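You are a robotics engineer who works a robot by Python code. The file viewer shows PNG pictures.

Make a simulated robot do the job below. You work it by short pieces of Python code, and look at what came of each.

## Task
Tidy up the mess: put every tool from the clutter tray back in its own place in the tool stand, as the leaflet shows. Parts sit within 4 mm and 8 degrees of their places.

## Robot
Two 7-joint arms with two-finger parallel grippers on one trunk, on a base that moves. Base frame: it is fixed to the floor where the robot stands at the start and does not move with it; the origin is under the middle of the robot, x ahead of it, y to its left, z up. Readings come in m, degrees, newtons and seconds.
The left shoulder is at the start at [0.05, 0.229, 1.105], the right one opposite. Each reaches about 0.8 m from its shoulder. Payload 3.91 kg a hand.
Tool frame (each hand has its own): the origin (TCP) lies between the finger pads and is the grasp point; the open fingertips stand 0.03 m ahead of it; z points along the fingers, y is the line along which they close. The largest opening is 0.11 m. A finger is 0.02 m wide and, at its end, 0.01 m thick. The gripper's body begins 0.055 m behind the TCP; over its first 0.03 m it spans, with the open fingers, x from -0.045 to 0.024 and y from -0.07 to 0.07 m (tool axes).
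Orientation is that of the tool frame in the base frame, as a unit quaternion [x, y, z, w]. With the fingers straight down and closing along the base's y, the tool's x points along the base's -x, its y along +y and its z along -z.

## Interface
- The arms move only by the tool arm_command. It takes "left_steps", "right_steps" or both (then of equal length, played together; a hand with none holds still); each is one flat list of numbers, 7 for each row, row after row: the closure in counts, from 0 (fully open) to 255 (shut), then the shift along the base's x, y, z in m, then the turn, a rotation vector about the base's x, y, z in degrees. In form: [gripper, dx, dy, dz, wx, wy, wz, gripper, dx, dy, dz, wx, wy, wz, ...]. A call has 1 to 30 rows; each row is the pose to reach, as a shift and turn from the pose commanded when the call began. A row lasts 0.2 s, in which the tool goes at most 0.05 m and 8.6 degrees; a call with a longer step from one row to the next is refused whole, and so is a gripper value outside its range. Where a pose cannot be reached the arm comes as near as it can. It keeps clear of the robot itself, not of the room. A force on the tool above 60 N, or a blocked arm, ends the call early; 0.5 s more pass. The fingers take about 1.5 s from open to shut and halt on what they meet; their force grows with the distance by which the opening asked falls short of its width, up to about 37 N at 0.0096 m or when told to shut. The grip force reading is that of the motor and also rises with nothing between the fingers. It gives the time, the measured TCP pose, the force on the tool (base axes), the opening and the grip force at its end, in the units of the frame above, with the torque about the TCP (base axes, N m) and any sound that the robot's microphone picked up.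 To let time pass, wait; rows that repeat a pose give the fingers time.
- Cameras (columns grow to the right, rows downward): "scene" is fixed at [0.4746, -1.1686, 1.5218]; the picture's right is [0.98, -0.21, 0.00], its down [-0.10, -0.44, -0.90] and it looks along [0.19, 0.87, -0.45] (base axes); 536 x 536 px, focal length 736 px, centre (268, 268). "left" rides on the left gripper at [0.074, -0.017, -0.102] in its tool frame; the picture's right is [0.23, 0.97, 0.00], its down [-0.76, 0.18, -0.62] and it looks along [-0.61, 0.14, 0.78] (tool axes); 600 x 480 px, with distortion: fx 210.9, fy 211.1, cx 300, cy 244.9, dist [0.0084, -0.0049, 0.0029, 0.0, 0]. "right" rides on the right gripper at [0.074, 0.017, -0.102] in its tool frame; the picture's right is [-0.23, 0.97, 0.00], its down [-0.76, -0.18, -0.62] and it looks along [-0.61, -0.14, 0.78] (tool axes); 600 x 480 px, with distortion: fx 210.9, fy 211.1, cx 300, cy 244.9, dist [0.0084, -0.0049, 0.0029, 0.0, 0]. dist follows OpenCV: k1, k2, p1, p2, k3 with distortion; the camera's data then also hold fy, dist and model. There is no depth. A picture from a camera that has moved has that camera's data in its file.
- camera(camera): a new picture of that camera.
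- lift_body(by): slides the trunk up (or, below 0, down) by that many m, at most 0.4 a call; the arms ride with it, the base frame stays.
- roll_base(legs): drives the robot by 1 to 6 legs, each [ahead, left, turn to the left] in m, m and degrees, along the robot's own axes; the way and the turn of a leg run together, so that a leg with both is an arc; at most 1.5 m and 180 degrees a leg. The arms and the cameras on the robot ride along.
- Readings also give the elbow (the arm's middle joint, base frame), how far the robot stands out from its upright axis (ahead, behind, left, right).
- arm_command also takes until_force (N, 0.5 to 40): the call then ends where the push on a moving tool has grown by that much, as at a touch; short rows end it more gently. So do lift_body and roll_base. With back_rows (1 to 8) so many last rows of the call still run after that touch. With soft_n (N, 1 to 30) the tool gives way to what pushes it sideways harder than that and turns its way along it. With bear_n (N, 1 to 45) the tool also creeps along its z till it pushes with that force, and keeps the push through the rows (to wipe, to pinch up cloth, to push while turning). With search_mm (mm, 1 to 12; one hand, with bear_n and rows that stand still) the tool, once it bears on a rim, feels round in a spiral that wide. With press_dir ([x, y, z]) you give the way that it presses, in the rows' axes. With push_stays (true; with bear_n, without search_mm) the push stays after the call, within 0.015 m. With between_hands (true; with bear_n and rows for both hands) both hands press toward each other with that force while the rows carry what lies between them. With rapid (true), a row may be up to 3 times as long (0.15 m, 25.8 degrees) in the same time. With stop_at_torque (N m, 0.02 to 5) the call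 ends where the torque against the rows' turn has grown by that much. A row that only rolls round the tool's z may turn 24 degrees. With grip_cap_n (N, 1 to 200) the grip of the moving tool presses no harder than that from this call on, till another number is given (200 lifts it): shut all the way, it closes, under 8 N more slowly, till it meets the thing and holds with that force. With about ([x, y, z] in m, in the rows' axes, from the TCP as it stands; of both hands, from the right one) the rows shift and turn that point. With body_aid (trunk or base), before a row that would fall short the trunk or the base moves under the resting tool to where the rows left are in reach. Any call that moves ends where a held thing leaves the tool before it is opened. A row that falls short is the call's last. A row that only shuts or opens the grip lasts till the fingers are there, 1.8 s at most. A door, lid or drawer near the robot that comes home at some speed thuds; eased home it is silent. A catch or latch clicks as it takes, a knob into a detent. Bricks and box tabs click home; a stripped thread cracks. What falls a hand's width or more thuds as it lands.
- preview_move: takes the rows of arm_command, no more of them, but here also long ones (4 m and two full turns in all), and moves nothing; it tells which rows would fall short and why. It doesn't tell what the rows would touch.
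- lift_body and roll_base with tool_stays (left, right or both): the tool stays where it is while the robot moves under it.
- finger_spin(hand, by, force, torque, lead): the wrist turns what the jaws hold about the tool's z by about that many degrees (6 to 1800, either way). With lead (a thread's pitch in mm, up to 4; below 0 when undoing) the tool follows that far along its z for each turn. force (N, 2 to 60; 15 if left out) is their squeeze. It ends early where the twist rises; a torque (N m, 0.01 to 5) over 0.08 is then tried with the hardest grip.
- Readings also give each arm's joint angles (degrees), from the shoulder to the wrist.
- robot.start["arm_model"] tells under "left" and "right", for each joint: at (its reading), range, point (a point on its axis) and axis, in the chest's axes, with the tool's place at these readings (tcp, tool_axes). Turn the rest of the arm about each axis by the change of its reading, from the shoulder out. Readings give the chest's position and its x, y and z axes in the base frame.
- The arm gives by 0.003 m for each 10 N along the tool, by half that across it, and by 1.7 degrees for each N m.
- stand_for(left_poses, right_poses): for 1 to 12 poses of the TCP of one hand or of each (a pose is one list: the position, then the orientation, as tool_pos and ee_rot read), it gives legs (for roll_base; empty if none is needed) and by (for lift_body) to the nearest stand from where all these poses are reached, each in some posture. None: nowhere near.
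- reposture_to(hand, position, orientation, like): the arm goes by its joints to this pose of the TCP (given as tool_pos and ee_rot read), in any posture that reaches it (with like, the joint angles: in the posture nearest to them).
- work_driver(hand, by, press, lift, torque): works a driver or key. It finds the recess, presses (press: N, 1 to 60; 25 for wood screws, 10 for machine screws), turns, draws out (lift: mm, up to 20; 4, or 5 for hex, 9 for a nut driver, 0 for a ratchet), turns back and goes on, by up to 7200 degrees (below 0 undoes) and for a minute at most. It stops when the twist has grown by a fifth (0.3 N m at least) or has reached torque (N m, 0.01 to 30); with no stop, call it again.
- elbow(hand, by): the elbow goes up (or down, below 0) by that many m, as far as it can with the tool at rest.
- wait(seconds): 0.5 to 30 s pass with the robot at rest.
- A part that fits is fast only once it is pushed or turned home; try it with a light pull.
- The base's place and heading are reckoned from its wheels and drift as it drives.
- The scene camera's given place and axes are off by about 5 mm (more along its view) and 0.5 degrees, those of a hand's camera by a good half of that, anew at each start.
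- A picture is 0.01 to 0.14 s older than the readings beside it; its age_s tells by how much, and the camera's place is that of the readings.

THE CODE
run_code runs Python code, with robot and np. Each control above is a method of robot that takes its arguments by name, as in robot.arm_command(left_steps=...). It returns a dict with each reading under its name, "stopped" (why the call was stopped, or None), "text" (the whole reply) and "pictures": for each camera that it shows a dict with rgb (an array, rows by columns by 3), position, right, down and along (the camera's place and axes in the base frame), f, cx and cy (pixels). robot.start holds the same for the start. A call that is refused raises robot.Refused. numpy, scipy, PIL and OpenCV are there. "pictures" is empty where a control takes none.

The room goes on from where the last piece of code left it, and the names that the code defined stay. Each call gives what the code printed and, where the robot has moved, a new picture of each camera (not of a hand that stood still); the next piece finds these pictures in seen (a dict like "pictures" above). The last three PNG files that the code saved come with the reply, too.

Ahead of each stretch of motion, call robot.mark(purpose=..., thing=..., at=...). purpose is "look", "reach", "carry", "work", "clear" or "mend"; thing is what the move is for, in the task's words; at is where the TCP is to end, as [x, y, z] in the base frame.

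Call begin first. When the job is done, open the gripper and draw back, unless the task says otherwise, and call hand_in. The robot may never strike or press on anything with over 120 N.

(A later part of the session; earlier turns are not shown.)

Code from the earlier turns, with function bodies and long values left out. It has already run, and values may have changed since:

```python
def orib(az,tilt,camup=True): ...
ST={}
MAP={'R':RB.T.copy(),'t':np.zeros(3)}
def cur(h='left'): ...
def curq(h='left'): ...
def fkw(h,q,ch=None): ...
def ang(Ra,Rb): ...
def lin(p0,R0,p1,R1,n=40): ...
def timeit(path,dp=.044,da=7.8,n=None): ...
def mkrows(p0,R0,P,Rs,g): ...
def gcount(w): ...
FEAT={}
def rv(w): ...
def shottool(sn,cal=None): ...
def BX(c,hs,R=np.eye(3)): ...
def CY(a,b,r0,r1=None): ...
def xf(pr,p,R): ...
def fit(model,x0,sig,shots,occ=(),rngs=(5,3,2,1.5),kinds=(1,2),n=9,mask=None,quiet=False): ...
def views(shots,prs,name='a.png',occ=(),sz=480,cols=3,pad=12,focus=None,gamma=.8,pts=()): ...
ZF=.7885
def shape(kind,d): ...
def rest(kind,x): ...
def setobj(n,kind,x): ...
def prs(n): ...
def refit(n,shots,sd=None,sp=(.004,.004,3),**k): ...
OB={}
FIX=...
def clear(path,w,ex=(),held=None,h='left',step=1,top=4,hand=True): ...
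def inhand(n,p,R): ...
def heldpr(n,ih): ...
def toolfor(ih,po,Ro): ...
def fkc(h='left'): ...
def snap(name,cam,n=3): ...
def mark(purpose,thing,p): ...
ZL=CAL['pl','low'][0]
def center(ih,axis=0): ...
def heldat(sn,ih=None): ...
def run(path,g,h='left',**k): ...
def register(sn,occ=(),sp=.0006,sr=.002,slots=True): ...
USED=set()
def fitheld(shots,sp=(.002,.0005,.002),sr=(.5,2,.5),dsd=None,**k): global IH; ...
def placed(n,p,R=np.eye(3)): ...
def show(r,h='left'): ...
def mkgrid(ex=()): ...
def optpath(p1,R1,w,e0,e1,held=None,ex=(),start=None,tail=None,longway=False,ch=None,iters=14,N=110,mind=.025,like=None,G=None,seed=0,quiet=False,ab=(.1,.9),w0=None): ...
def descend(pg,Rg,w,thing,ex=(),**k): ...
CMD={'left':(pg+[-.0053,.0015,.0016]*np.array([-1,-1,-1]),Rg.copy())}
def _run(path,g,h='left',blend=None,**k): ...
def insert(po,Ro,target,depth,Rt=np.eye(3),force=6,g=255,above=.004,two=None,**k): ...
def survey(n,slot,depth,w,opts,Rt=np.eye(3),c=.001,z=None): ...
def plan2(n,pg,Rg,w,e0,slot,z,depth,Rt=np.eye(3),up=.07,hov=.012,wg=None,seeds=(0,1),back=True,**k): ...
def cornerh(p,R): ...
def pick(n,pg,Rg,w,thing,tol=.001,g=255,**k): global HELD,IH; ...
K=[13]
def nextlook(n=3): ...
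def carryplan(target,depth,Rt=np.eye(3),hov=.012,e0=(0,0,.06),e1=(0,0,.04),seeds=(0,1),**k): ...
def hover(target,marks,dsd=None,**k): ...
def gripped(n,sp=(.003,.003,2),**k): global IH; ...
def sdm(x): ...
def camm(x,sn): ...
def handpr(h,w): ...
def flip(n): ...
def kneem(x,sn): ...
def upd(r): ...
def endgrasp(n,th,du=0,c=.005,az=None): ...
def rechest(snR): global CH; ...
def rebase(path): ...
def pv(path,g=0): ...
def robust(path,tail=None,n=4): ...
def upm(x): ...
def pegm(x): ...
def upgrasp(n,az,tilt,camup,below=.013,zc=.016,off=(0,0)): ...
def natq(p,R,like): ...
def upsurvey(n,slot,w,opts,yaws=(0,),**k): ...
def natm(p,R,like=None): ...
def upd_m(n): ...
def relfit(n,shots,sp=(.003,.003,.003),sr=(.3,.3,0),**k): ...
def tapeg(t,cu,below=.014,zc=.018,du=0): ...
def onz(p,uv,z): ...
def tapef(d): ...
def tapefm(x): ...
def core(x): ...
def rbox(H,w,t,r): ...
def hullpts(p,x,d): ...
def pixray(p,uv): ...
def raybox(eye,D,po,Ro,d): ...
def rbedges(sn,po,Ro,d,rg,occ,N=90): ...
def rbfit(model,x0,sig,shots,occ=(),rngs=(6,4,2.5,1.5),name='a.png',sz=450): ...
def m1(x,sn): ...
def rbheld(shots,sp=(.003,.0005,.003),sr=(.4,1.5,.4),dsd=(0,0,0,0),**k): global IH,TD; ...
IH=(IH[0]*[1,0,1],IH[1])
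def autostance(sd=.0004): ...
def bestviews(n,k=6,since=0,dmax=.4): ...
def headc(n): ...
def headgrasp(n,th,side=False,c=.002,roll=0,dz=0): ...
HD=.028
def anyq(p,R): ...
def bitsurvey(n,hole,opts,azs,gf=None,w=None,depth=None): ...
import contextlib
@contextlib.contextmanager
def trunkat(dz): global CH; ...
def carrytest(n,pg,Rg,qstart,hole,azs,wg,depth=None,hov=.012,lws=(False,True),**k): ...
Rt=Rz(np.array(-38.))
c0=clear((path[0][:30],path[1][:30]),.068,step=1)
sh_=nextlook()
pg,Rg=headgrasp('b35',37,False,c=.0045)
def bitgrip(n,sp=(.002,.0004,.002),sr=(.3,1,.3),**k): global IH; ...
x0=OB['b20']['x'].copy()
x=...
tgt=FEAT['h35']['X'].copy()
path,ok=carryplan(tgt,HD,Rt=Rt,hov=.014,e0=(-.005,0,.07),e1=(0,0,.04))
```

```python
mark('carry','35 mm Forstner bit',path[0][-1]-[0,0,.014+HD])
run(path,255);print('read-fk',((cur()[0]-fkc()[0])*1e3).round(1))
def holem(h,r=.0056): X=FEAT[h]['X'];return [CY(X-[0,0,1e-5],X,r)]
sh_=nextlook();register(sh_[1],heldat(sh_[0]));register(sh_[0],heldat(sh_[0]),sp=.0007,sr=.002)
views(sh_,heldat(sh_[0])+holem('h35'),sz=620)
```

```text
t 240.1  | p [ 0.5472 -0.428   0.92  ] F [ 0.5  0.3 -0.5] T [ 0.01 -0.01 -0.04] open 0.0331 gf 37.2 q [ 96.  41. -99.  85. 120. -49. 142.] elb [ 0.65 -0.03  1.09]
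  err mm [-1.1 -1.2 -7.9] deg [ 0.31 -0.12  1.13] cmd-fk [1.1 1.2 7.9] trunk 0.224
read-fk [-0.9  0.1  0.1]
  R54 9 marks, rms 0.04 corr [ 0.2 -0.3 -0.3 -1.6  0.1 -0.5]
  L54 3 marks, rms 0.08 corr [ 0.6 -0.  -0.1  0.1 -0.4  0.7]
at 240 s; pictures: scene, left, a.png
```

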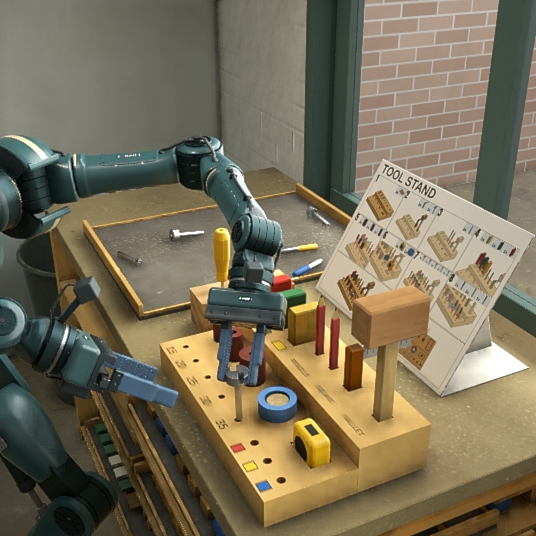

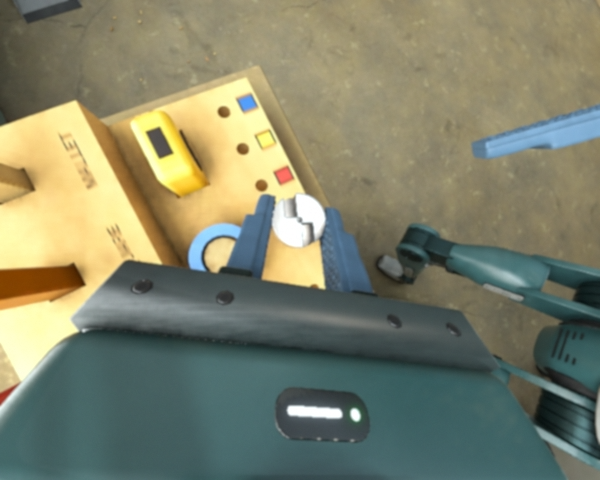

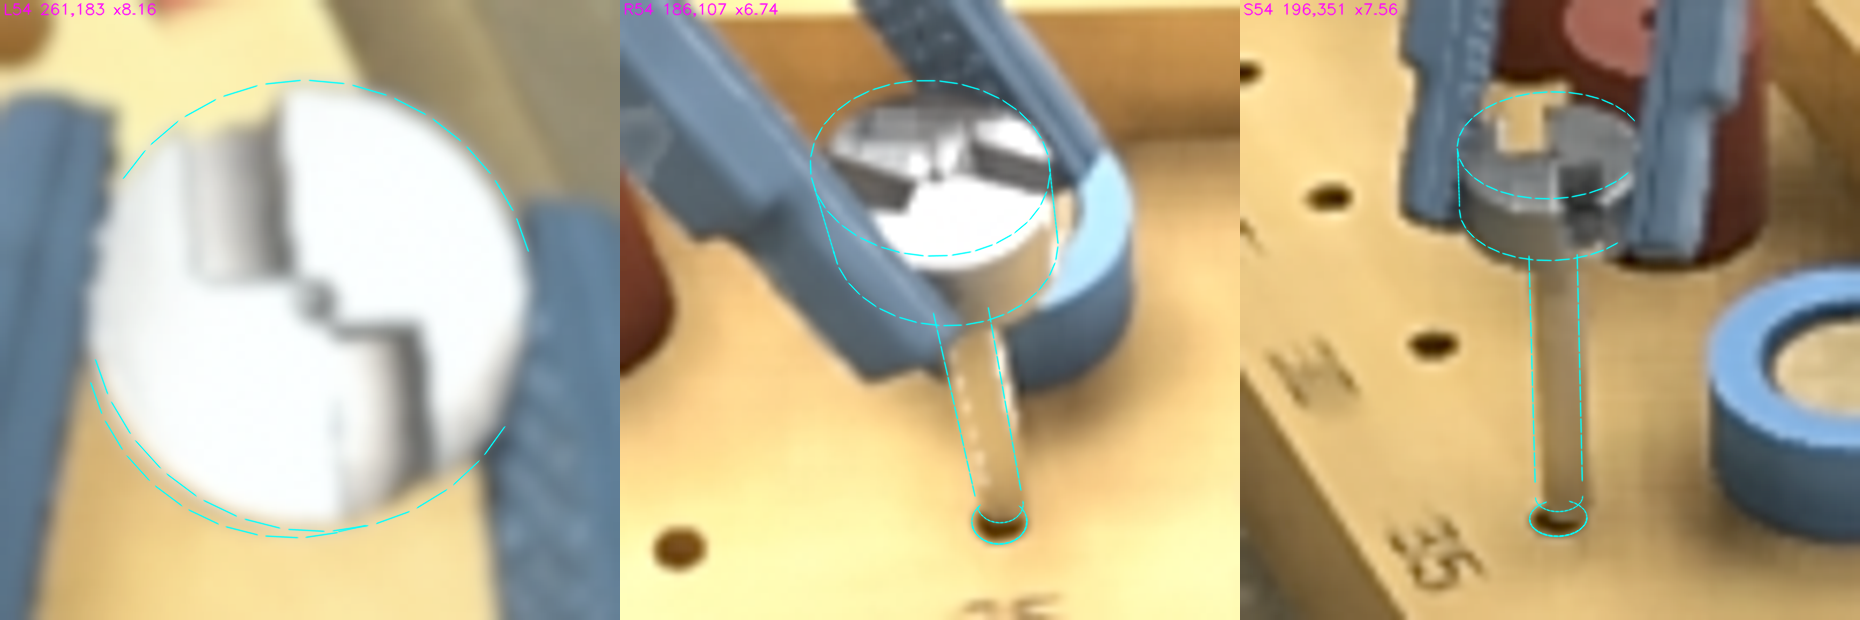

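```python
CMD['left']=(CMD['left'][0]-[0,0,.0055],CMD['left'][1])
po,Ro=fitheld(sh_,sp=(.002,.001,.002),sr=(1,2,1),dsd=[.001,.0003,.001,.0005],rngs=(3,2,1.5));print('off',((po-tgt)*1e3).round(1))
views(sh_,heldat(sh_[0])+holem('h35'),sz=620)
views(sh_[1:],heldat(sh_[0])+holem('h35'),sz=620,focus=[BX(tgt+[0,0,.005],[.008,.008,.012])],pad=5,name='b.png')
x=fit(lambda x:[CY([x[0],x[1],ZL-1e-5],[x[0],x[1],ZL],x[2])],[*tgt[:2],.0056],[.001,.001,.001],['R51','S51','L50','L51'],rngs=(3,2,1.5))
```

```text
shift [-1.6 -0.6  2.8] turn [0.5 0.1 0.5] d [70.   4.8 13.8 17.3] | end [ 0.5421 -0.4392  0.8266] axis [-0.011  0.004  1.   ] yaw -36.9
off [ 0.7 -2.5  2.8]
fit [ 0.5416 -0.4367  0.0052] sd [0.0001 0.0001 0.0001] {'R51': (26, 0.13), 'S51': (26, 0.2), 'L50': (26, 0.25), 'L51': (26, 0.72)}
at 240 s; pictures: a.png, b.png
```

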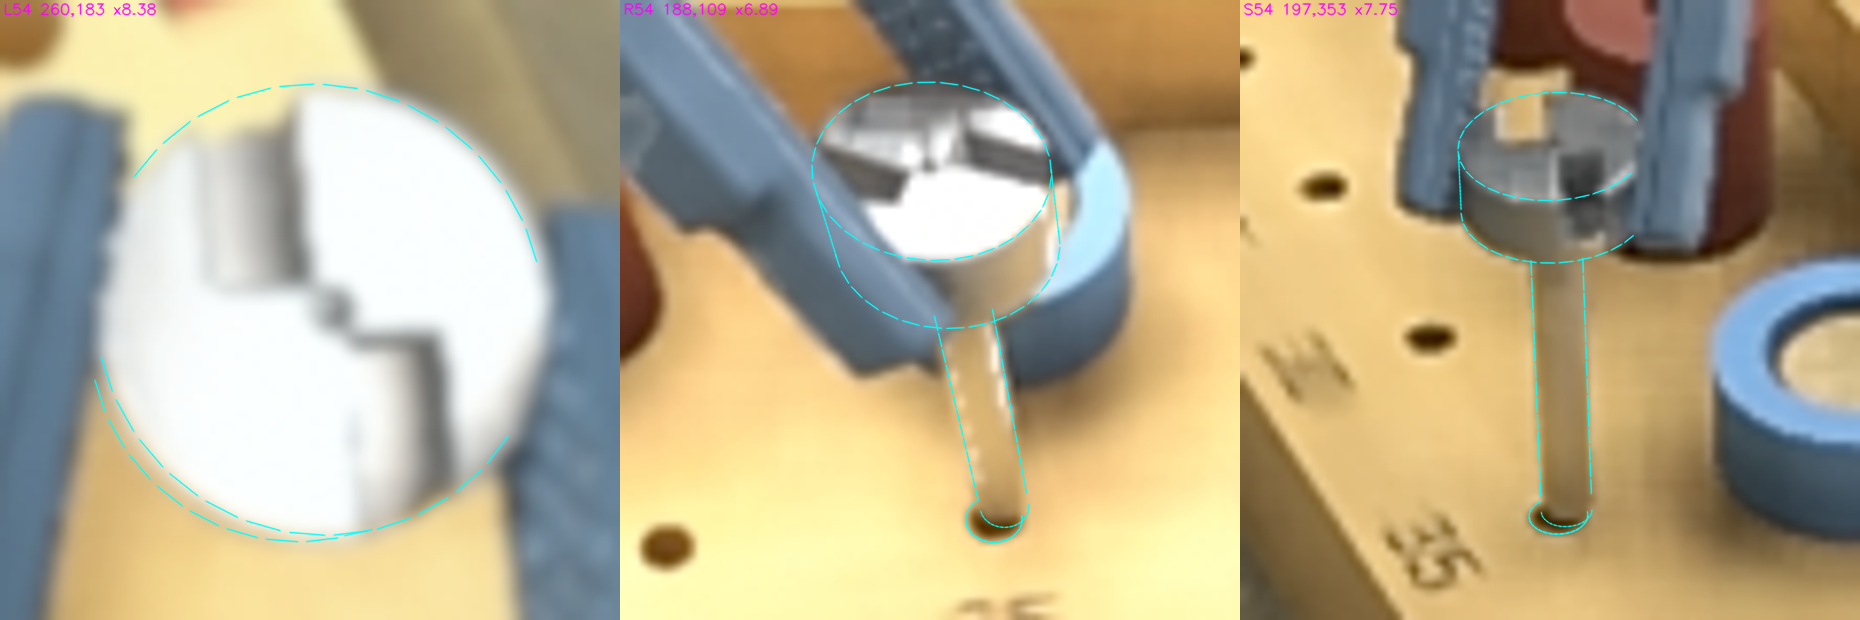

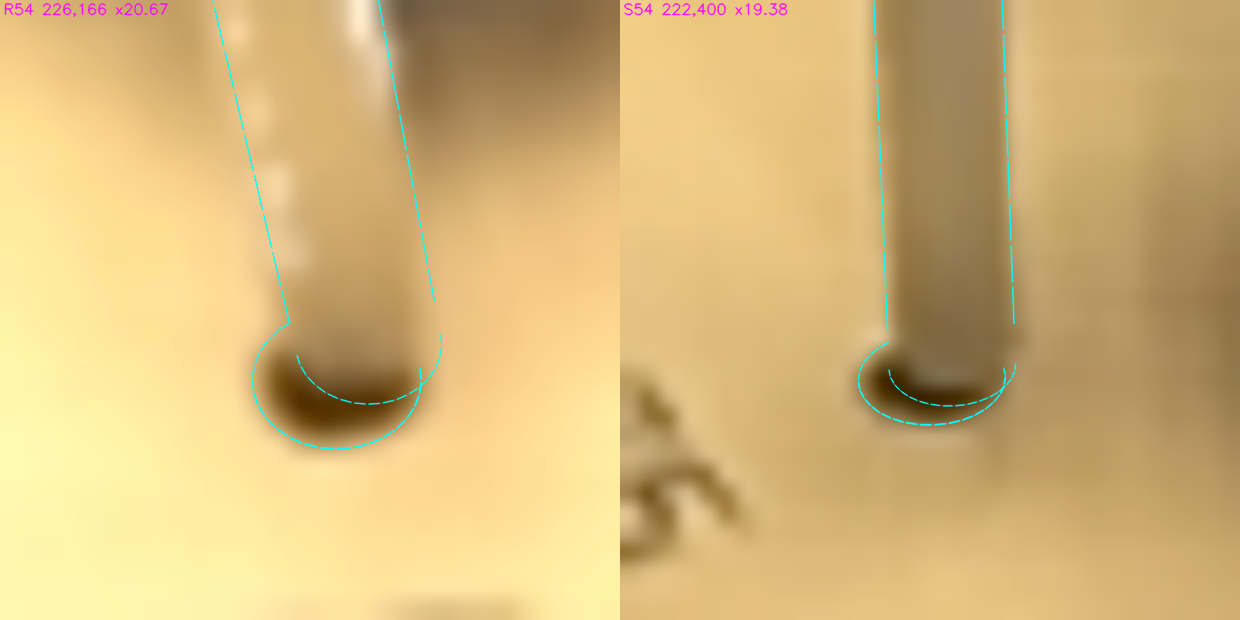

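```python
tgt=np.array([.5415,-.4367,ZL])
e=insert(po,Ro,tgt,.034,Rt=Rt,force=6,two=True,above=.002)
print((MAP['R']@ST['left_force']).round(1))
def chk(h,tg):
    sh_=nextlook();register(sh_[1],heldat(sh_[0]));po,Ro=fitheld(sh_,sp=(.0015,.0007,.0015),sr=(.7,2,.7),mask=lambda P:P[:,2]>ZL+.001,rngs=(3,2,1.5));print(((po-tg)*1e3).round(1))
    views(sh_,heldat(sh_[0])+holem(h),occ=FIX['stand'],sz=560);return po,Ro,sh_
po,Ro,sh_=chk('h35',tgt)
```

```text
err mm [0.8 1.2 2. ] deg [ 0.11 -0.21 -0.28] cmd-fk [0.3 0.  0.4] trunk 0.224
  at rim [1.1 1.4 4.7]
t 242.3 STOP: stopped in row 4 (left hand): the force on the tool changed by as much as was asked; the c | p [ 0.5471 -0.425   0.9164] F [-0.  -0.2  0.2] T [-0.02  0.05 -0.05] open 0.0331 gf 37.0 q [ 95.  42. -98.  85. 121. -51. 140.] elb [ 0.65 -0.03  1.08]
  err mm [-0.1  0.8 34.4] deg [0.23 0.25 0.18] cmd-fk None trunk 0.222
  end rel. to rim [-0.5  1.1  0.4]
[-0.  -0.2  0.2]
  R55 9 marks, rms 0.06 corr [ 0.  -0.3 -0.4 -1.7  0.4 -0.7]
shift [-0.1  0.2  0.2] turn [-0.1 -0.7 -0.1] d [70.   4.8 13.8 17.3] | end [ 0.5406 -0.4347  0.8242] axis [-0.001 -0.014  1.   ] yaw -37.9
[-0.9  2.   0.3]
at 242 s; pictures: scene, a.png
```

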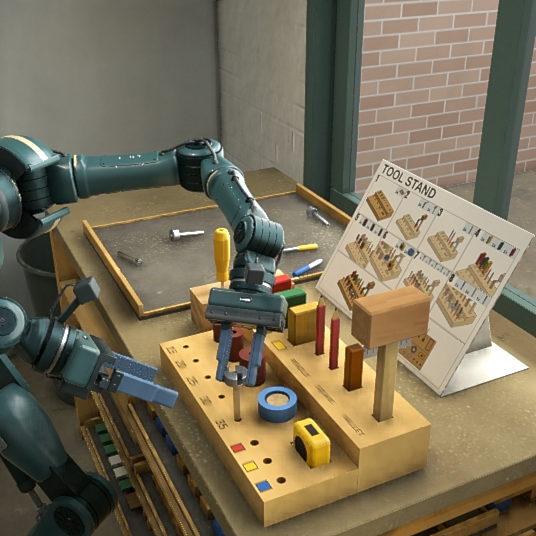

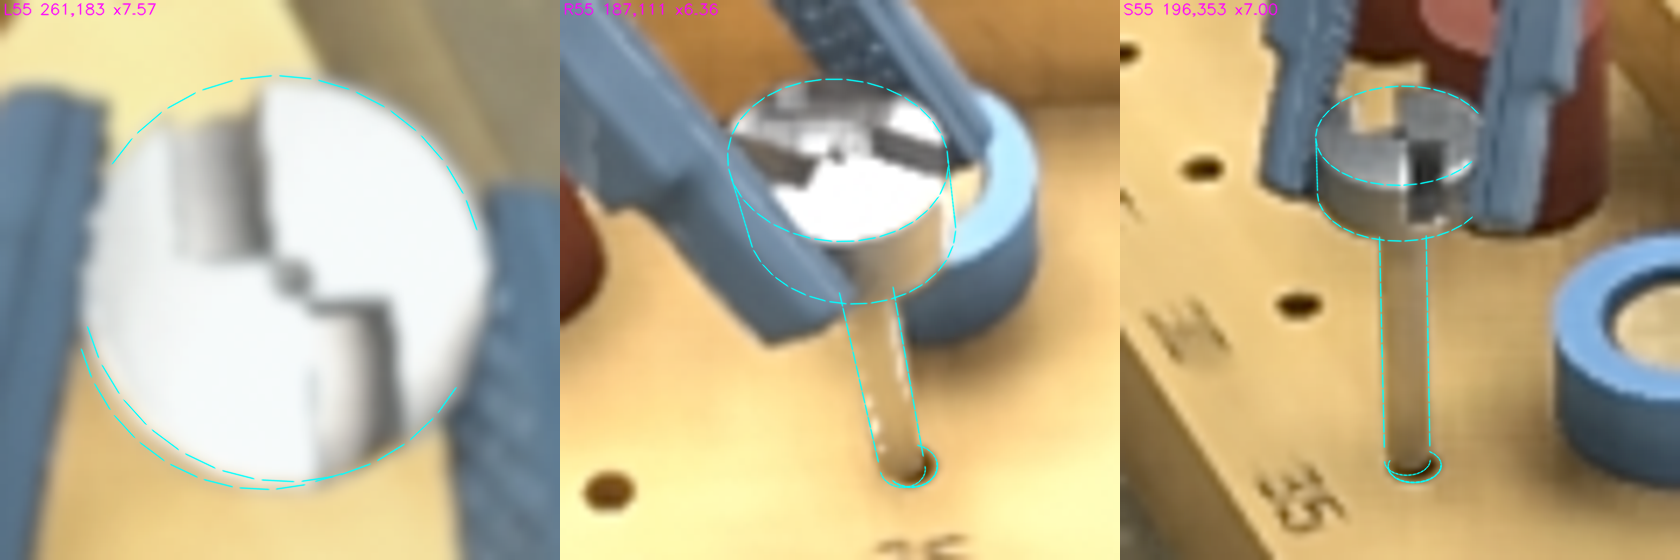

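```python
def nudge(po,Ro,tg,dz=0.,rot=.6):
    p0,R0=fkc();w=np.cross(Ro[:,2],[0,0,1.])*rot;Q=rv(w);d=np.array([tg[0]-po[0],tg[1]-po[1],dz])
    p1=po+d+Q@(p0-po);return run(lin(p0,R0,p1,Q@R0,5),255,blend=0,n=1,quiet=True)
mark('carry','35 mm Forstner bit',fkc()[0]-[0,0,HD])
nudge(po,Ro,tgt,dz=.0003)
po,Ro,sh_=chk('h35',tgt)
views(sh_[1:],heldat(sh_[0])+holem('h35'),sz=500,focus=[BX(tgt+[0,0,.005],[.008,.008,.012])],pad=5,name='b.png')
```

```text
err mm [-0.5 -0.1  0.9] deg [ 0.01  0.14 -0.01] cmd-fk [ 0.5  0.1 -0.9] trunk 0.222
  R56 9 marks, rms 0.04 corr [ 0.1 -0.4 -0.2 -1.9  0.1 -0.8]
shift [-0.4  0.4  0.5] turn [ 0.1 -0.9  0. ] d [70.   4.8 13.8 17.3] | end [ 0.5412 -0.4357  0.8248] axis [-0.008 -0.017  1.   ] yaw -37.9
[-0.3  1.   0.9]
at 243 s; pictures: scene, a.png, b.png
```

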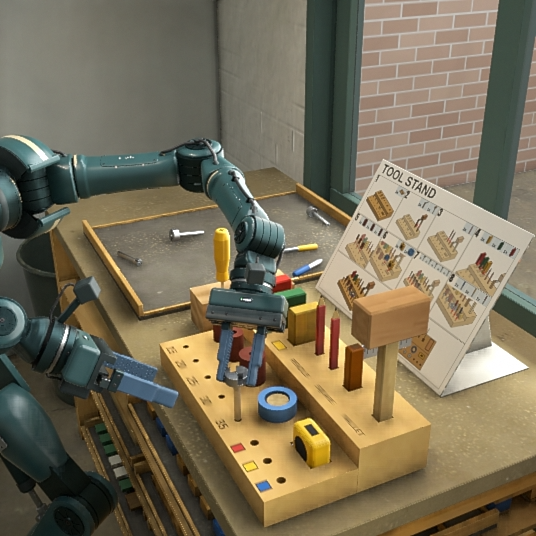

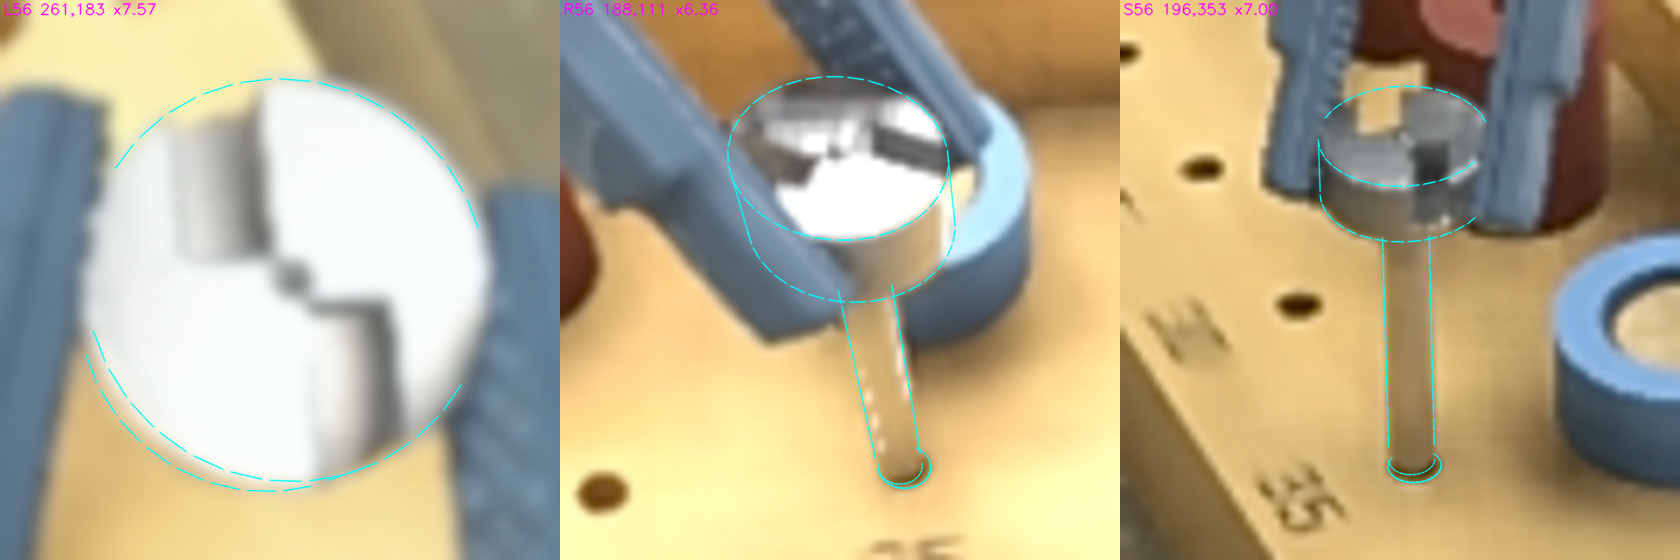

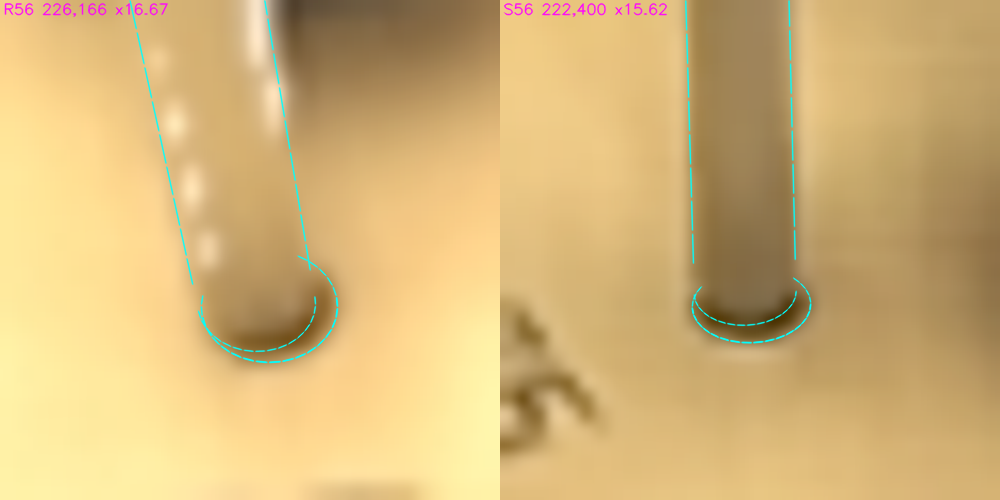

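```python
def sink(po,Ro,tg,depth,force=6,gain=.8,rot=.5,dp=.005,**k):
    p0,R0=fkc();w=np.cross(Ro[:,2],[0,0,1.])*rot;Q=rv(w);d=np.array([(tg[0]-po[0])*gain,(tg[1]-po[1])*gain,-max(0,po[2]-tg[2]-.001)])
    p1=po+d+Q@(p0-po);R1=Q@R0;p2=p1.copy();p2[2]=p0[2]-(po[2]-tg[2])-depth
    n=int(np.ceil((p1[2]-p2[2])/dp));Pn=np.vstack([p1]+[p1+(p2-p1)*(i+1)/n for i in range(n)]);Rn=np.array([R1]*len(Pn))
    r=upd(robot.arm_command(left_steps=mkrows(p0,R0,Pn,Rn,np.full(len(Pn),255.)),until_force=force,**k));show(r)
    p,R=fkc();CMD['left']=None;e=p+R@R0.T@(po-p0)-tg;print('  end rel. to rim',(e*1e3).round(1),'F',(MAP['R']@ST['left_force']).round(1));return e
e=sink(po,Ro,tgt,.034,force=7)
po,Ro,sh_=chk('h35',tgt)
```

```text
t 244.9  | p [ 0.5485 -0.4261  0.8844] F [ 0.6  1.  -0.7] T [ 0.05 -0.02  0.02] open 0.0331 gf 36.9 q [ 91.  41. -98.  84. 119. -47. 138.] elb [ 0.65 -0.03  1.06]
  end rel. to rim [ -0.3  -0.2 -34.3] F [ 0.6  1.  -0.7]
  R57 9 marks, rms 0.04 corr [ 0.1 -0.4 -0.2 -1.7  0.  -0.6]
shift [ 0.1 -0.2 -1. ] turn [-0.5 -1.  -0.5] d [70.   4.8 13.8 17.3] | end [ 0.5418 -0.4348  0.7905] axis [-0.013 -0.029  0.999] yaw -37.9
[  0.3   1.9 -33.4]
at 245 s; pictures: scene, left, a.png
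```

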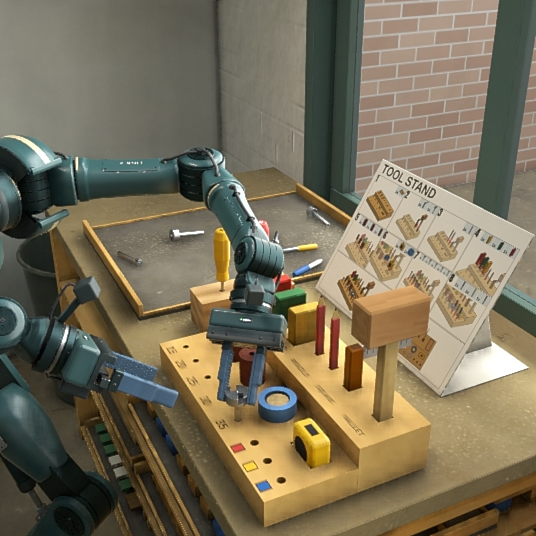

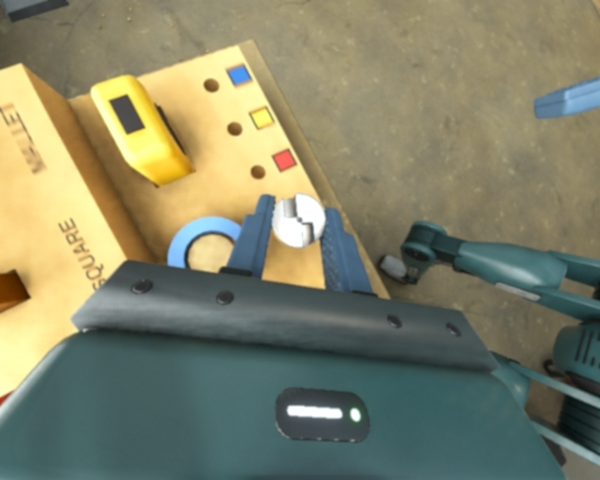

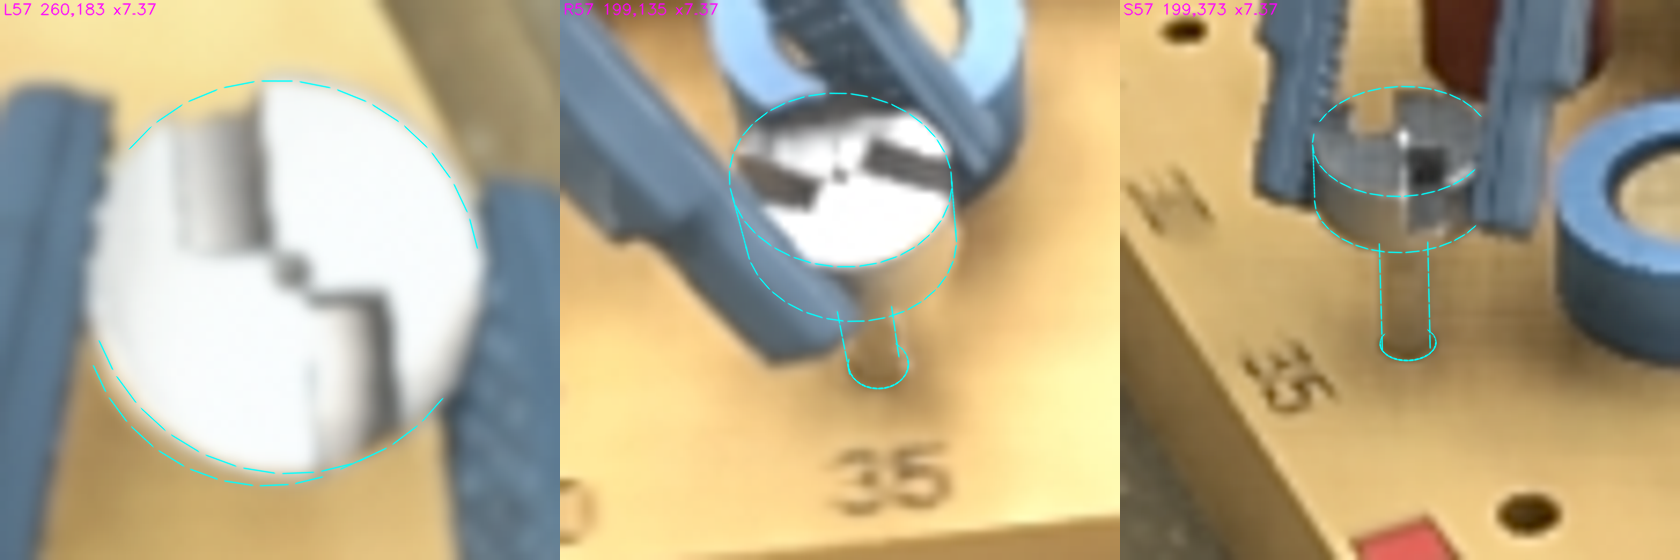

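```python
p0,R0=fkc();r=run(lin(p0,R0,p0-[0,0,.012],R0,10),255,dp=.003,until_force=3,blend=0)
print('deeper by',((p0-fkc()[0])*1e3).round(1),(MAP['R']@ST['left_force']).round(1))
po,Ro,sh_=chk('h35',tgt)
```

```text
t 246.1 STOP: stopped in row 3 (left hand): the force on the tool changed by as much as was asked; the c | p [ 0.5484 -0.4259  0.8843] F [-0.  -0.1 -0.5] T [-0.03  0.01 -0.01] open 0.0331 gf 36.8 q [ 91.  42. -98.  84. 119. -47. 138.] elb [ 0.65 -0.03  1.06]
  err mm [ 0.1  0.2 11.9] deg [-0.07  0.06  0.11] cmd-fk None trunk 0.222
deeper by [-0.1 -0.2  0.1] [-0.  -0.1 -0.5]
  R58 9 marks, rms 0.08 corr [ 0.  -0.4 -0.3 -1.5  0.3 -0.7]
shift [-0.1 -0.   0.3] turn [-0.2  0.1 -0.2] d [70.   4.8 13.8 17.3] | end [ 0.5415 -0.4348  0.7901] axis [-0.008 -0.03   1.   ] yaw -37.8
[  0.    1.9 -33.8]
at 246 s; pictures: scene, a.png
```

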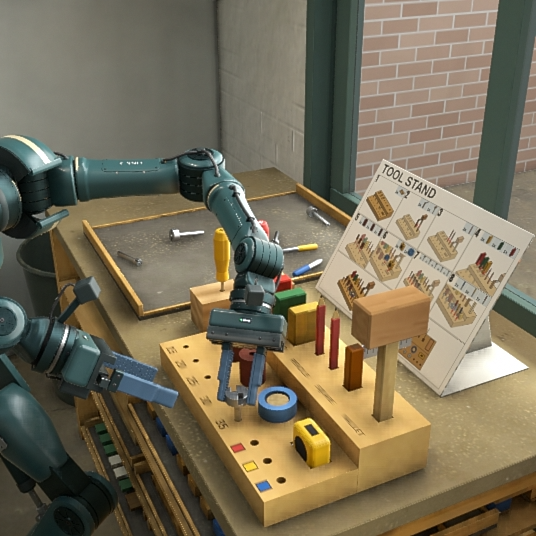

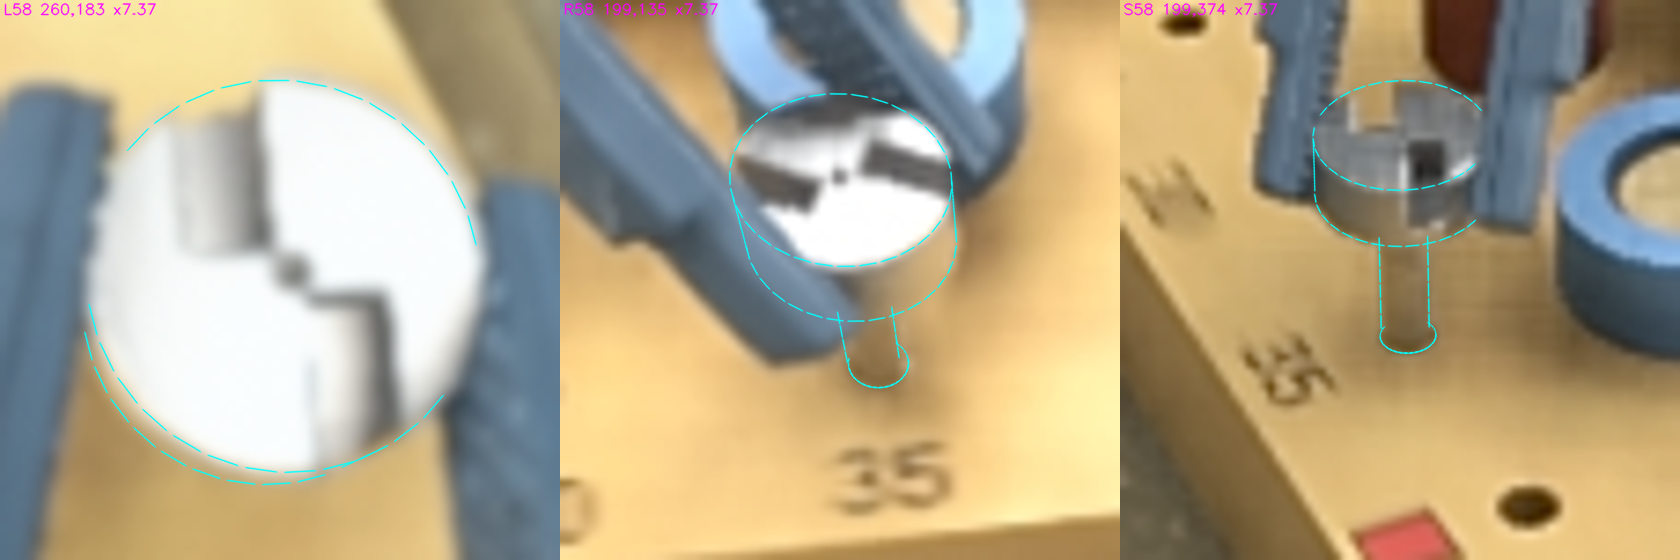

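```python
HD=.0345;placed('b35',[*tgt[:2],ZL-HD]);OB['b35']['d']=np.array([.07,.0047,.0175,.0175]);USED.add('h35');HELD=None
print([ (pr[1].round(3),pr[3].round(3)) for pr in FIX['rim']])
setobj('b25','bit',[*OB['b25']['x'][:3],.07,.0047,.014,.0125])
refit('b25',['L52','L53','S53','L27','L41'],sp=(.003,.003,2));views(['L52','L53','S53'],prs('b25'),sz=560)
def endg(n,th,cu,du=.003,c=.0015):
    o=OB[n];L=o['d'][0]+o['d'][2]+.003;ctr=o['p']+o['R'][:,2]*L/2;a=wrap(np.degrees(np.arctan2(o['R'][1,2],o['R'][0,2]))-90);R=orib(a,th,cu)
    g=ctr+du*np.array([np.cos(np.radians(a)),np.sin(np.radians(a)),0]);g[2]=ZF+c;return g-R@[.01*np.sign(-R[2,0]),0,.03],R
for th in (40,44,48,52):
    p,R=endg('b25',th,False);q,m=natq(p,R,np.array([81,100,-101,66,102,-35,-3.]));print(th,anyq(p,R),round(m),None if q is None else q.round(),round(natq(p+[-.01,0,.05],R,curq())[1]),clear((p,R),.102,ex=['b25'],top=4))
```

```text
[(array([0.519, 0.219, 0.8  ]), array([0.005, 0.237, 0.012])), (array([1.107, 0.219, 0.802]), array([0.005, 0.237, 0.013])), (array([ 0.81 , -0.017,  0.79 ]), array([0.295, 0.004, 0.002])), (array([0.81 , 0.448, 0.79 ]), array([0.295, 0.005, 0.002]))]
fit [ 1.0655  0.2035 93.3599  0.07    0.0047  0.014   0.0125] sd [0.0002 0.0001 0.1996 0.     0.     0.     0.    ] {'L52': (71, 0.55), 'L53': (78, 0.5), 'S53': (83, 0.37), 'L27': (50, 0.67), 'L41': (65, 0.49)}
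40 13 13 [  67.   77. -102.   15.  130.  -37.  -11.] 32 [(1.5, 'table', 0, (10, -61, 30)), (17.2, 'rim', 0, (-10, -61, 30)), (41.8, 'b20', 0, (83, -18, -96))]
44 27 27 [  71.   84. -106.   29.  122.  -28.   -1.] 35 [(1.5, 'table', 0, (10, -61, 30)), (18.1, 'rim', 0, (-10, -61, 30)), (32.3, 'b20', 0, (83, -18, -96))]
48 35 35 [  67.   87. -103.   37.  114.  -21.    7.] 46 [(1.5, 'table', 0, (10, -61, 30)), (19.1, 'rim', 0, (-10, -61, 30)), (22.8, 'b20', 0, (83, -18, -96))]
52 40 40 [ 14.  89. -50.  42. 102. -15.  18.] 40 [(1.5, 'table', 0, (10, -61, 30)), (13.1, 'b20', 0, (82, -24, -96)), (20.2, 'rim', 0, (-10, -61, 30))]
at 246 s; pictures: a.png
```

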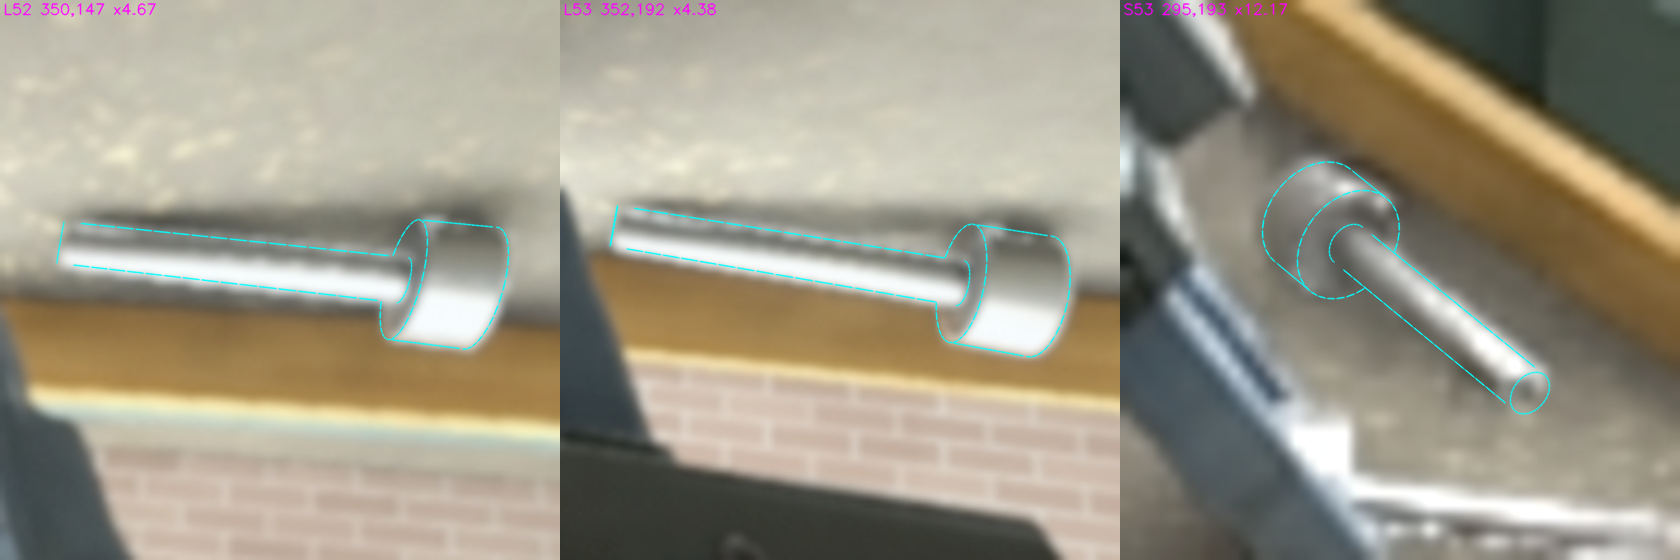

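```python
import time,io
def quiet(f,*a,**k):
    with contextlib.redirect_stdout(io.StringIO()): return f(*a,**k)
def leg(p1,R1,w,q0,held=None,down=.05,e0=(0,0,.06),e1=(0,0,.035),G=None,lws=None,**k):
    best=None;R0=fkw('left',q0)[1]
    for lw in (lws or ((False,True) if ang(R0,R1)>120 else (False,))):
        r=optpath(p1,R1,w,np.array(e0,float),np.array(e1,float),held=held,start=q0,tail=lin(p1,R1,p1-[0,0,down],R1,4),G=G,longway=lw,quiet=True,**{'iters':9,'N':80,**k})
        if best is None or r[1]<best[1]: best=(*r,lw)
    Q=best[2];mg=np.minimum(Q-LO,HI-Q);mg[:,3]=np.minimum(HI[3]-Q[:,3],Q[:,3]-5)
    return dict(path=best[0],c=best[1],q=Q[-1],lw=best[3],m=mg.min(),j=mg.min(0).argmin()+1,rows=len(timeit(best[0])[0]))
def fm(r): return 'c%.0f r%d m%.0f(j%d)%s %s'%(r['c'],r['rows'],r['m'],r['j'],' LW' if r['lw'] else '',r['q'].round().astype(int))
t0=time.time()
pe,Re=endg('b25',46,False);G=mkgrid()
r1=leg(pe+[-.01,0,.05],Re,.102,curq(),G=G);print('to b25',fm(r1))
ihe=inhand('b25',pe,Re);G2=mkgrid(['b25']);XB=OB['b25']['x'].copy()
for c,az in [((.82,.19),105),((.82,.19),125),((.80,.18),140),((.84,.27),125),((.86,.30),145)]:
    d=np.array([np.cos(np.radians(az)),np.sin(np.radians(az))]);setobj('b25','bit',[*(np.array(c)-d*.042),az,*XB[3:]]);pd,Rd=toolfor(ihe,OB['b25']['p'],OB['b25']['R'])
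    r2=leg(pd+[0,0,.012],Rd,.088,r1['q'],held=heldpr('b25',ihe),down=.012,G=G2,e0=(-.01,0,.04),e1=(0,0,.03));print(c,az,'set',fm(r2),[a[:2] for a in clear((pd,Rd),.102,ex=['b25','table'],top=1)])
    with trunkat(.11):
        for th in (40,):
            pg,Rg=headgrasp('b25',th,False);r3=leg(pg+[0,0,.05],Rg,.04,r2['q'],G=mkgrid(),e0=(0,0,.0));print('    regrasp',th,fm(r3))
setobj('b25','bit',XB);print(time.time()-t0)
```

```text
to b25 c31 r23 m14(j3) [  98   89 -133   41  109  -23   11]
(0.82, 0.19) 105 set c9 r8 m14(j3) [ 103  129 -117  118   29  -62   78] [(27.0, 'b20')]
    regrasp 40 c15 r14 m16(j2) [  43   99 -121   59   29   58   47]
(0.82, 0.19) 125 set c11 r8 m14(j3) [ 101  118 -118  115   30  -80  100] [(8.0, 'b20')]
    regrasp 40 c15 r14 m15(j2) [  60  111 -126   79   26   34   56]
(0.8, 0.18) 140 set c13 r10 m14(j3) [ 101  111 -119  114   36  -94  115] [(18.4, 'b20')]
    regrasp 40 c15 r14 m14(j2) [  71  121 -128   96   24   11   60]
(0.84, 0.27) 125 set c10 r8 m14(j3) [ 101  127 -115  106   32  -69   88] [(24.9, 'b30')]
    regrasp 40 c16 r14 m13(j2) [ 124  132 -122   56  115  -63  -83]
(0.86, 0.3) 145 set c12 r10 m14(j3) [ 102  117 -116   93   37  -79  100] [(33.5, 'b30')]
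    regrasp 40 c15 r14 m14(j3) [  48  104 -133   65   58   42   53]
37.77569270133972
at 246 s; pictures: none, as the robot has not moved
```

```python
def chain(n,hole,q0,opts,azs,gf=None,w=None,depth=None,e0=(0,0,.06),hov=.014):
    out=[];G=mkgrid();G2=mkgrid([n]);wg=OB[n]['d'][3]*2;w=w or wg+.014;depth=depth or HD
    for th,side in opts:
        pg,Rg=(gf or headgrasp)(n,th,side);a=leg(pg+[0,0,.05],Rg,w,q0,G=G,e0=e0);print(n,th,side,'pick',fm(a),[x[:2] for x in clear((pg,Rg),w,ex=[n,'table'],top=1)])
        if a['c']>70: continue
        ih=inhand(n,pg,Rg)
        for az in azs:
            ph,Rh=toolfor(ih,FEAT[hole]['X']+[0,0,hov],Rz(np.array(az+90.)));pp=ph-[0,0,hov+depth];cl=clear((pp,Rh),wg+.011,ex=[n],top=1)
            if cl and cl[0][0]<4: print('     az',az,'collides',cl[0][:2]);continue
            if anyq(pp,Rh)<5: print('     az',az,'no ik');continue
            b=leg(ph,Rh,wg,a['q'],held=heldpr(n,ih),down=hov+depth,G=G2,e1=(0,0,.04));print('     az',az,fm(b),[x[:2] for x in cl]);out.append((a['c']+b['c'],th,side,az,b['q']))
    return sorted(out,key=lambda x:x[0])
t0=time.time()
c,az=(.83,.22),110
d=np.array([np.cos(np.radians(az)),np.sin(np.radians(az))]);setobj('b25','bit',[*(np.array(c)-d*.042),az,*XB[3:]]);pd,Rd=toolfor(ihe,OB['b25']['p'],OB['b25']['R'])
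qs=natq(pd,Rd,np.array([90,125,-105,112,35,-65,80.]))[0];print(qs.round(),[a[:2] for a in clear((pd,Rd),.102,ex=['b25','table'],top=2)])
with trunkat(.11):
    o25=chain('b25','h25',qs,[(40,False),(40,True),(52,True)],(-70,-100,-135),e0=(0,0,0))
setobj('b25','bit',XB);print(time.time()-t0)
```

```text
[  88.  126. -111.  114.   31.  -57.   88.] [(16.1, 'b20'), (30.0, 'b30')]
b25 40 False pick c15 r14 m16(j2) [  39   97 -125   55   39   61   46] [(38.6, 'b30')]
     az -70 c46 r40 m11(j4) [  90   51 -123  125   19  -54  -88] [(21.0, 'dmid')]
     az -100 c37 r32 m17(j4) LW [  41   61  -62  117 -125   42   11] [(11.5, 'dmid')]
     az -135 c39 r34 m22(j3) LW [ 70  59 -92  98 -65  43 -60] [(17.2, 'dbig')]
b25 40 True pick c18 r18 m18(j2) [ 130  128 -125   55  113  -71   89] [(38.6, 'b30')]
     az -70 c35 r28 m12(j4) LW [  84   53 -116  125   19  -55   87] [(21.0, 'dmid')]
     az -100 c37 r31 m16(j4) LW [  90   60 -121  117   45  -23   39] [(11.5, 'dmid')]
     az -135 c41 r35 m13(j2) LW [  92   55 -122   98  136  -33  -72] [(17.2, 'dbig')]
b25 52 True pick c19 r18 m17(j2) [ 137  129 -127   43  122  -78   77] [(30.8, 'b30')]
     az -70 c35 r29 m14(j4) LW [  93   49 -120  121   43  -54   78] [(21.2, 'dmid')]
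     az -100 c37 r31 m14(j2) LW [ 101   52 -129  115   65  -31   31] [(15.1, 'dmid')]
     az -135 c40 r35 m15(j2) LW [ 101   49 -129  101  121  -35  -52] [(17.4, 'dbig')]
74.24318027496338
at 246 s; pictures: none, as the robot has not moved
```

```python
t0=time.time()
sv={n:dict(OB[n]) for n in ('b25','b30','b20','b15')}
placed('b25',FEAT['h25']['X']-[0,0,HD])
with trunkat(.11):
    o30=chain('b30','h30',np.array([84,53,-116,125,19,-55,87.]),[(25,False),(35,True),(48,True),(48,False)],(-60,-130))
for n in sv: OB[n]=sv[n]
print(time.time()-t0)
```

```text
b30 25 False pick c39 r29 m11(j2) [  48  124 -120  112    9  -15  122] [(120.0, 'rim')]
     az -60 c57 r48 m11(j4) LW [  36   40  -66  116   -3  -68 -110] [(4.1, 'b25')]
     az -130 collides (0.5, 'b25')
b30 35 True pick c44 r34 m10(j2) [  65  131 -131  115   -5  -24  -58] [(89.6, 'rim')]
     az -60 c35 r26 m14(j4) [ 47  40 -71 114  14 -73  69] [(9.5, 'b25')]
     az -130 c33 r25 m12(j4) [ 65  50 -83  90 110 -42 -54] [(5.7, 'b25')]
b30 48 True pick c56 r31 m5(j2) [  80  139 -142  116  -27  -34  -51] [(49.9, 'b15')]
     az -60 c41 r25 m5(j3) [ 68  40 -88 109  38 -72  72] [(11.3, 'dbig')]
     az -130 c37 r24 m5(j3) [ 78  46 -97  91 102 -47 -39] [(11.1, 'b25')]
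b30 48 False pick c46 r25 m7(j2) [  57  120 -139  116  -37  -47  161] [(8.5, 'rim')]
     az -60 c58 r45 m8(j3) LW [  66   40  -86  109   38  -72 -109] [(11.3, 'dbig')]
     az -130 c33 r22 m8(j3) [ 60  45 -71  91  89 -59 143] [(11.1, 'b25')]
59.59253239631653
at 246 s; pictures: none, as the robot has not moved
```

```python
t0=time.time()
sv={n:dict(OB[n]) for n in ('b25','b30','b20','b15')}
placed('b25',FEAT['h25']['X']-[0,0,HD]);placed('b30',FEAT['h30']['X']-[0,0,HD])
with trunkat(.11):
    o20=chain('b20','h20',np.array([71,48,-93,118,26,-61,73.]),[(45,True),(55,True)],(-95,-120,-150))
    placed('b20',FEAT['h20']['X']-[0,0,HD])
    o15=chain('b15','h15',np.array([68,67,-95,120,65,-43,9.]),[(45,True),(55,True)],(-105,-140,-170))
for n in sv: OB[n]=sv[n]
print(time.time()-t0)
```

```text
b20 45 True pick c26 r19 m21(j4) [  73   82 -114   78   51  -71  -51] [(10.3, 'pyellow')]
     az -95 c25 r20 m12(j4) [  74   72 -104  127   43  -34   36] [(21.4, 'dsm')]
     az -120 c24 r18 m16(j4) [  82   71 -110  116   97  -29  -32] [(17.6, 'dmid')]
     az -150 c25 r20 m16(j6) [ 76  63 -99  99 122 -53 -77] [(7.4, 'dmid')]
b20 55 True pick c26 r19 m13(j6) [  70   78 -116   78   44  -77  -43] [(6.6, 'pyellow')]
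     az -95 c26 r21 m13(j4) [  79   67 -104  125   57  -46   30] [(22.3, 'dmid')]
     az -120 c24 r19 m15(j4) [  83   67 -106  116   87  -42  -18] [(17.9, 'dmid')]
     az -150 c25 r19 m22(j6) [ 79  61 -99 103 108 -56 -63] [(11.3, 'dmid')]
b15 45 True pick c21 r17 m14(j4) [  61   98 -113  118   74  -88   11] [(24.8, 'rim')]
     az -105 c25 r18 m10(j4) [  70   83 -104  128   65  -24    2] [(22.6, 'dsm')]
     az -140 collides (-13.2, 'sd')
     az -170 c24 r20 m15(j4) [ 72  63 -93  94 125 -71 -97] [(13.8, 'dsm')]
b15 55 True pick c25 r18 m10(j6) [  54   90 -108  112   78  -95   13] [(25.4, 'rim')]
     az -105 c23 r17 m11(j4) [ 66  79 -92 129  67 -40   5] [(22.8, 'dsm')]
     az -140 collides (-12.3, 'sd')
     az -170 c24 r20 m12(j6) [ 69  64 -86 101 111 -72 -85] [(14.4, 'b20')]
54.63295340538025
at 246 s; pictures: none, as the robot has not moved
```

```python
t0=time.time()
def lay(c,az):
    d=np.array([np.cos(np.radians(az)),np.sin(np.radians(az))]);setobj('b25','bit',[*(np.array(c)-d*.042),az,*XB[3:]]);return toolfor(ihe,OB['b25']['p'],OB['b25']['R'])
sv={n:dict(OB[n]) for n in ('b25','b30','b20','b15')}
pd,Rd=lay((.825,.225),115);qs=natq(pd,Rd,np.array([90,125,-105,112,35,-65,80.]))[0]
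with trunkat(.11):
    o30=chain('b30','h30',qs,[(25,False),(36,False),(36,True)],(-95,-125),e0=(0,0,0))
    placed('b30',FEAT['h30']['X']-[0,0,HD])
    o25=chain('b25','h25',o30[0][4],[(42,False),(42,True)],(-100,-135))
for n in sv: OB[n]=sv[n]
print(time.time()-t0)
```

```text
b30 25 False pick c13 r11 m12(j2) [  63  130 -125  112   36  -19   86] [(120.0, 'rim')]
     az -95 collides (2.9, 'dbig')
     az -125 collides (-0.1, 'dbig')
b30 36 False pick c17 r12 m10(j2) [  65  131 -132  115   -9  -25  127] [(42.6, 'rim')]
     az -95 collides (3.0, 'dbig')
     az -125 c32 r25 m14(j4) [ 64  51 -83  94 103 -40 137] [(5.5, 'dbig')]
b30 36 True pick c28 r28 m16(j2) LW [  24  115 -115  115  -36  -37   -4] [(67.4, 'b15')]
     az -95 collides (3.0, 'dbig')
     az -125 c40 r30 m12(j2) [ 67  51 -87  94 -75  38 136] [(5.5, 'dbig')]
b25 42 False pick c34 r23 m15(j2) [ 121  130 -127   60  124  -63  -90] [(60.8, 'rim')]
     az -100 c37 r33 m12(j7) LW [  84   61 -112  117   52  -28 -149] [(11.9, 'dmid')]
     az -135 c30 r22 m16(j2) [ 59  58 -77  99 105 -50 126] [(17.3, 'dbig')]
b25 42 True pick c27 r20 m14(j3) [ 111  125 -133   60  141  -57   84] [(89.1, 'b20')]
     az -100 c37 r31 m14(j3) LW [  83   61 -111  117   52  -28   30] [(11.9, 'dmid')]
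     az -135 c40 r35 m14(j3) LW [  95   54 -125   99  135  -32  -70] [(17.3, 'dbig')]
59.06836438179016
at 246 s; pictures: none, as the robot has not moved
```

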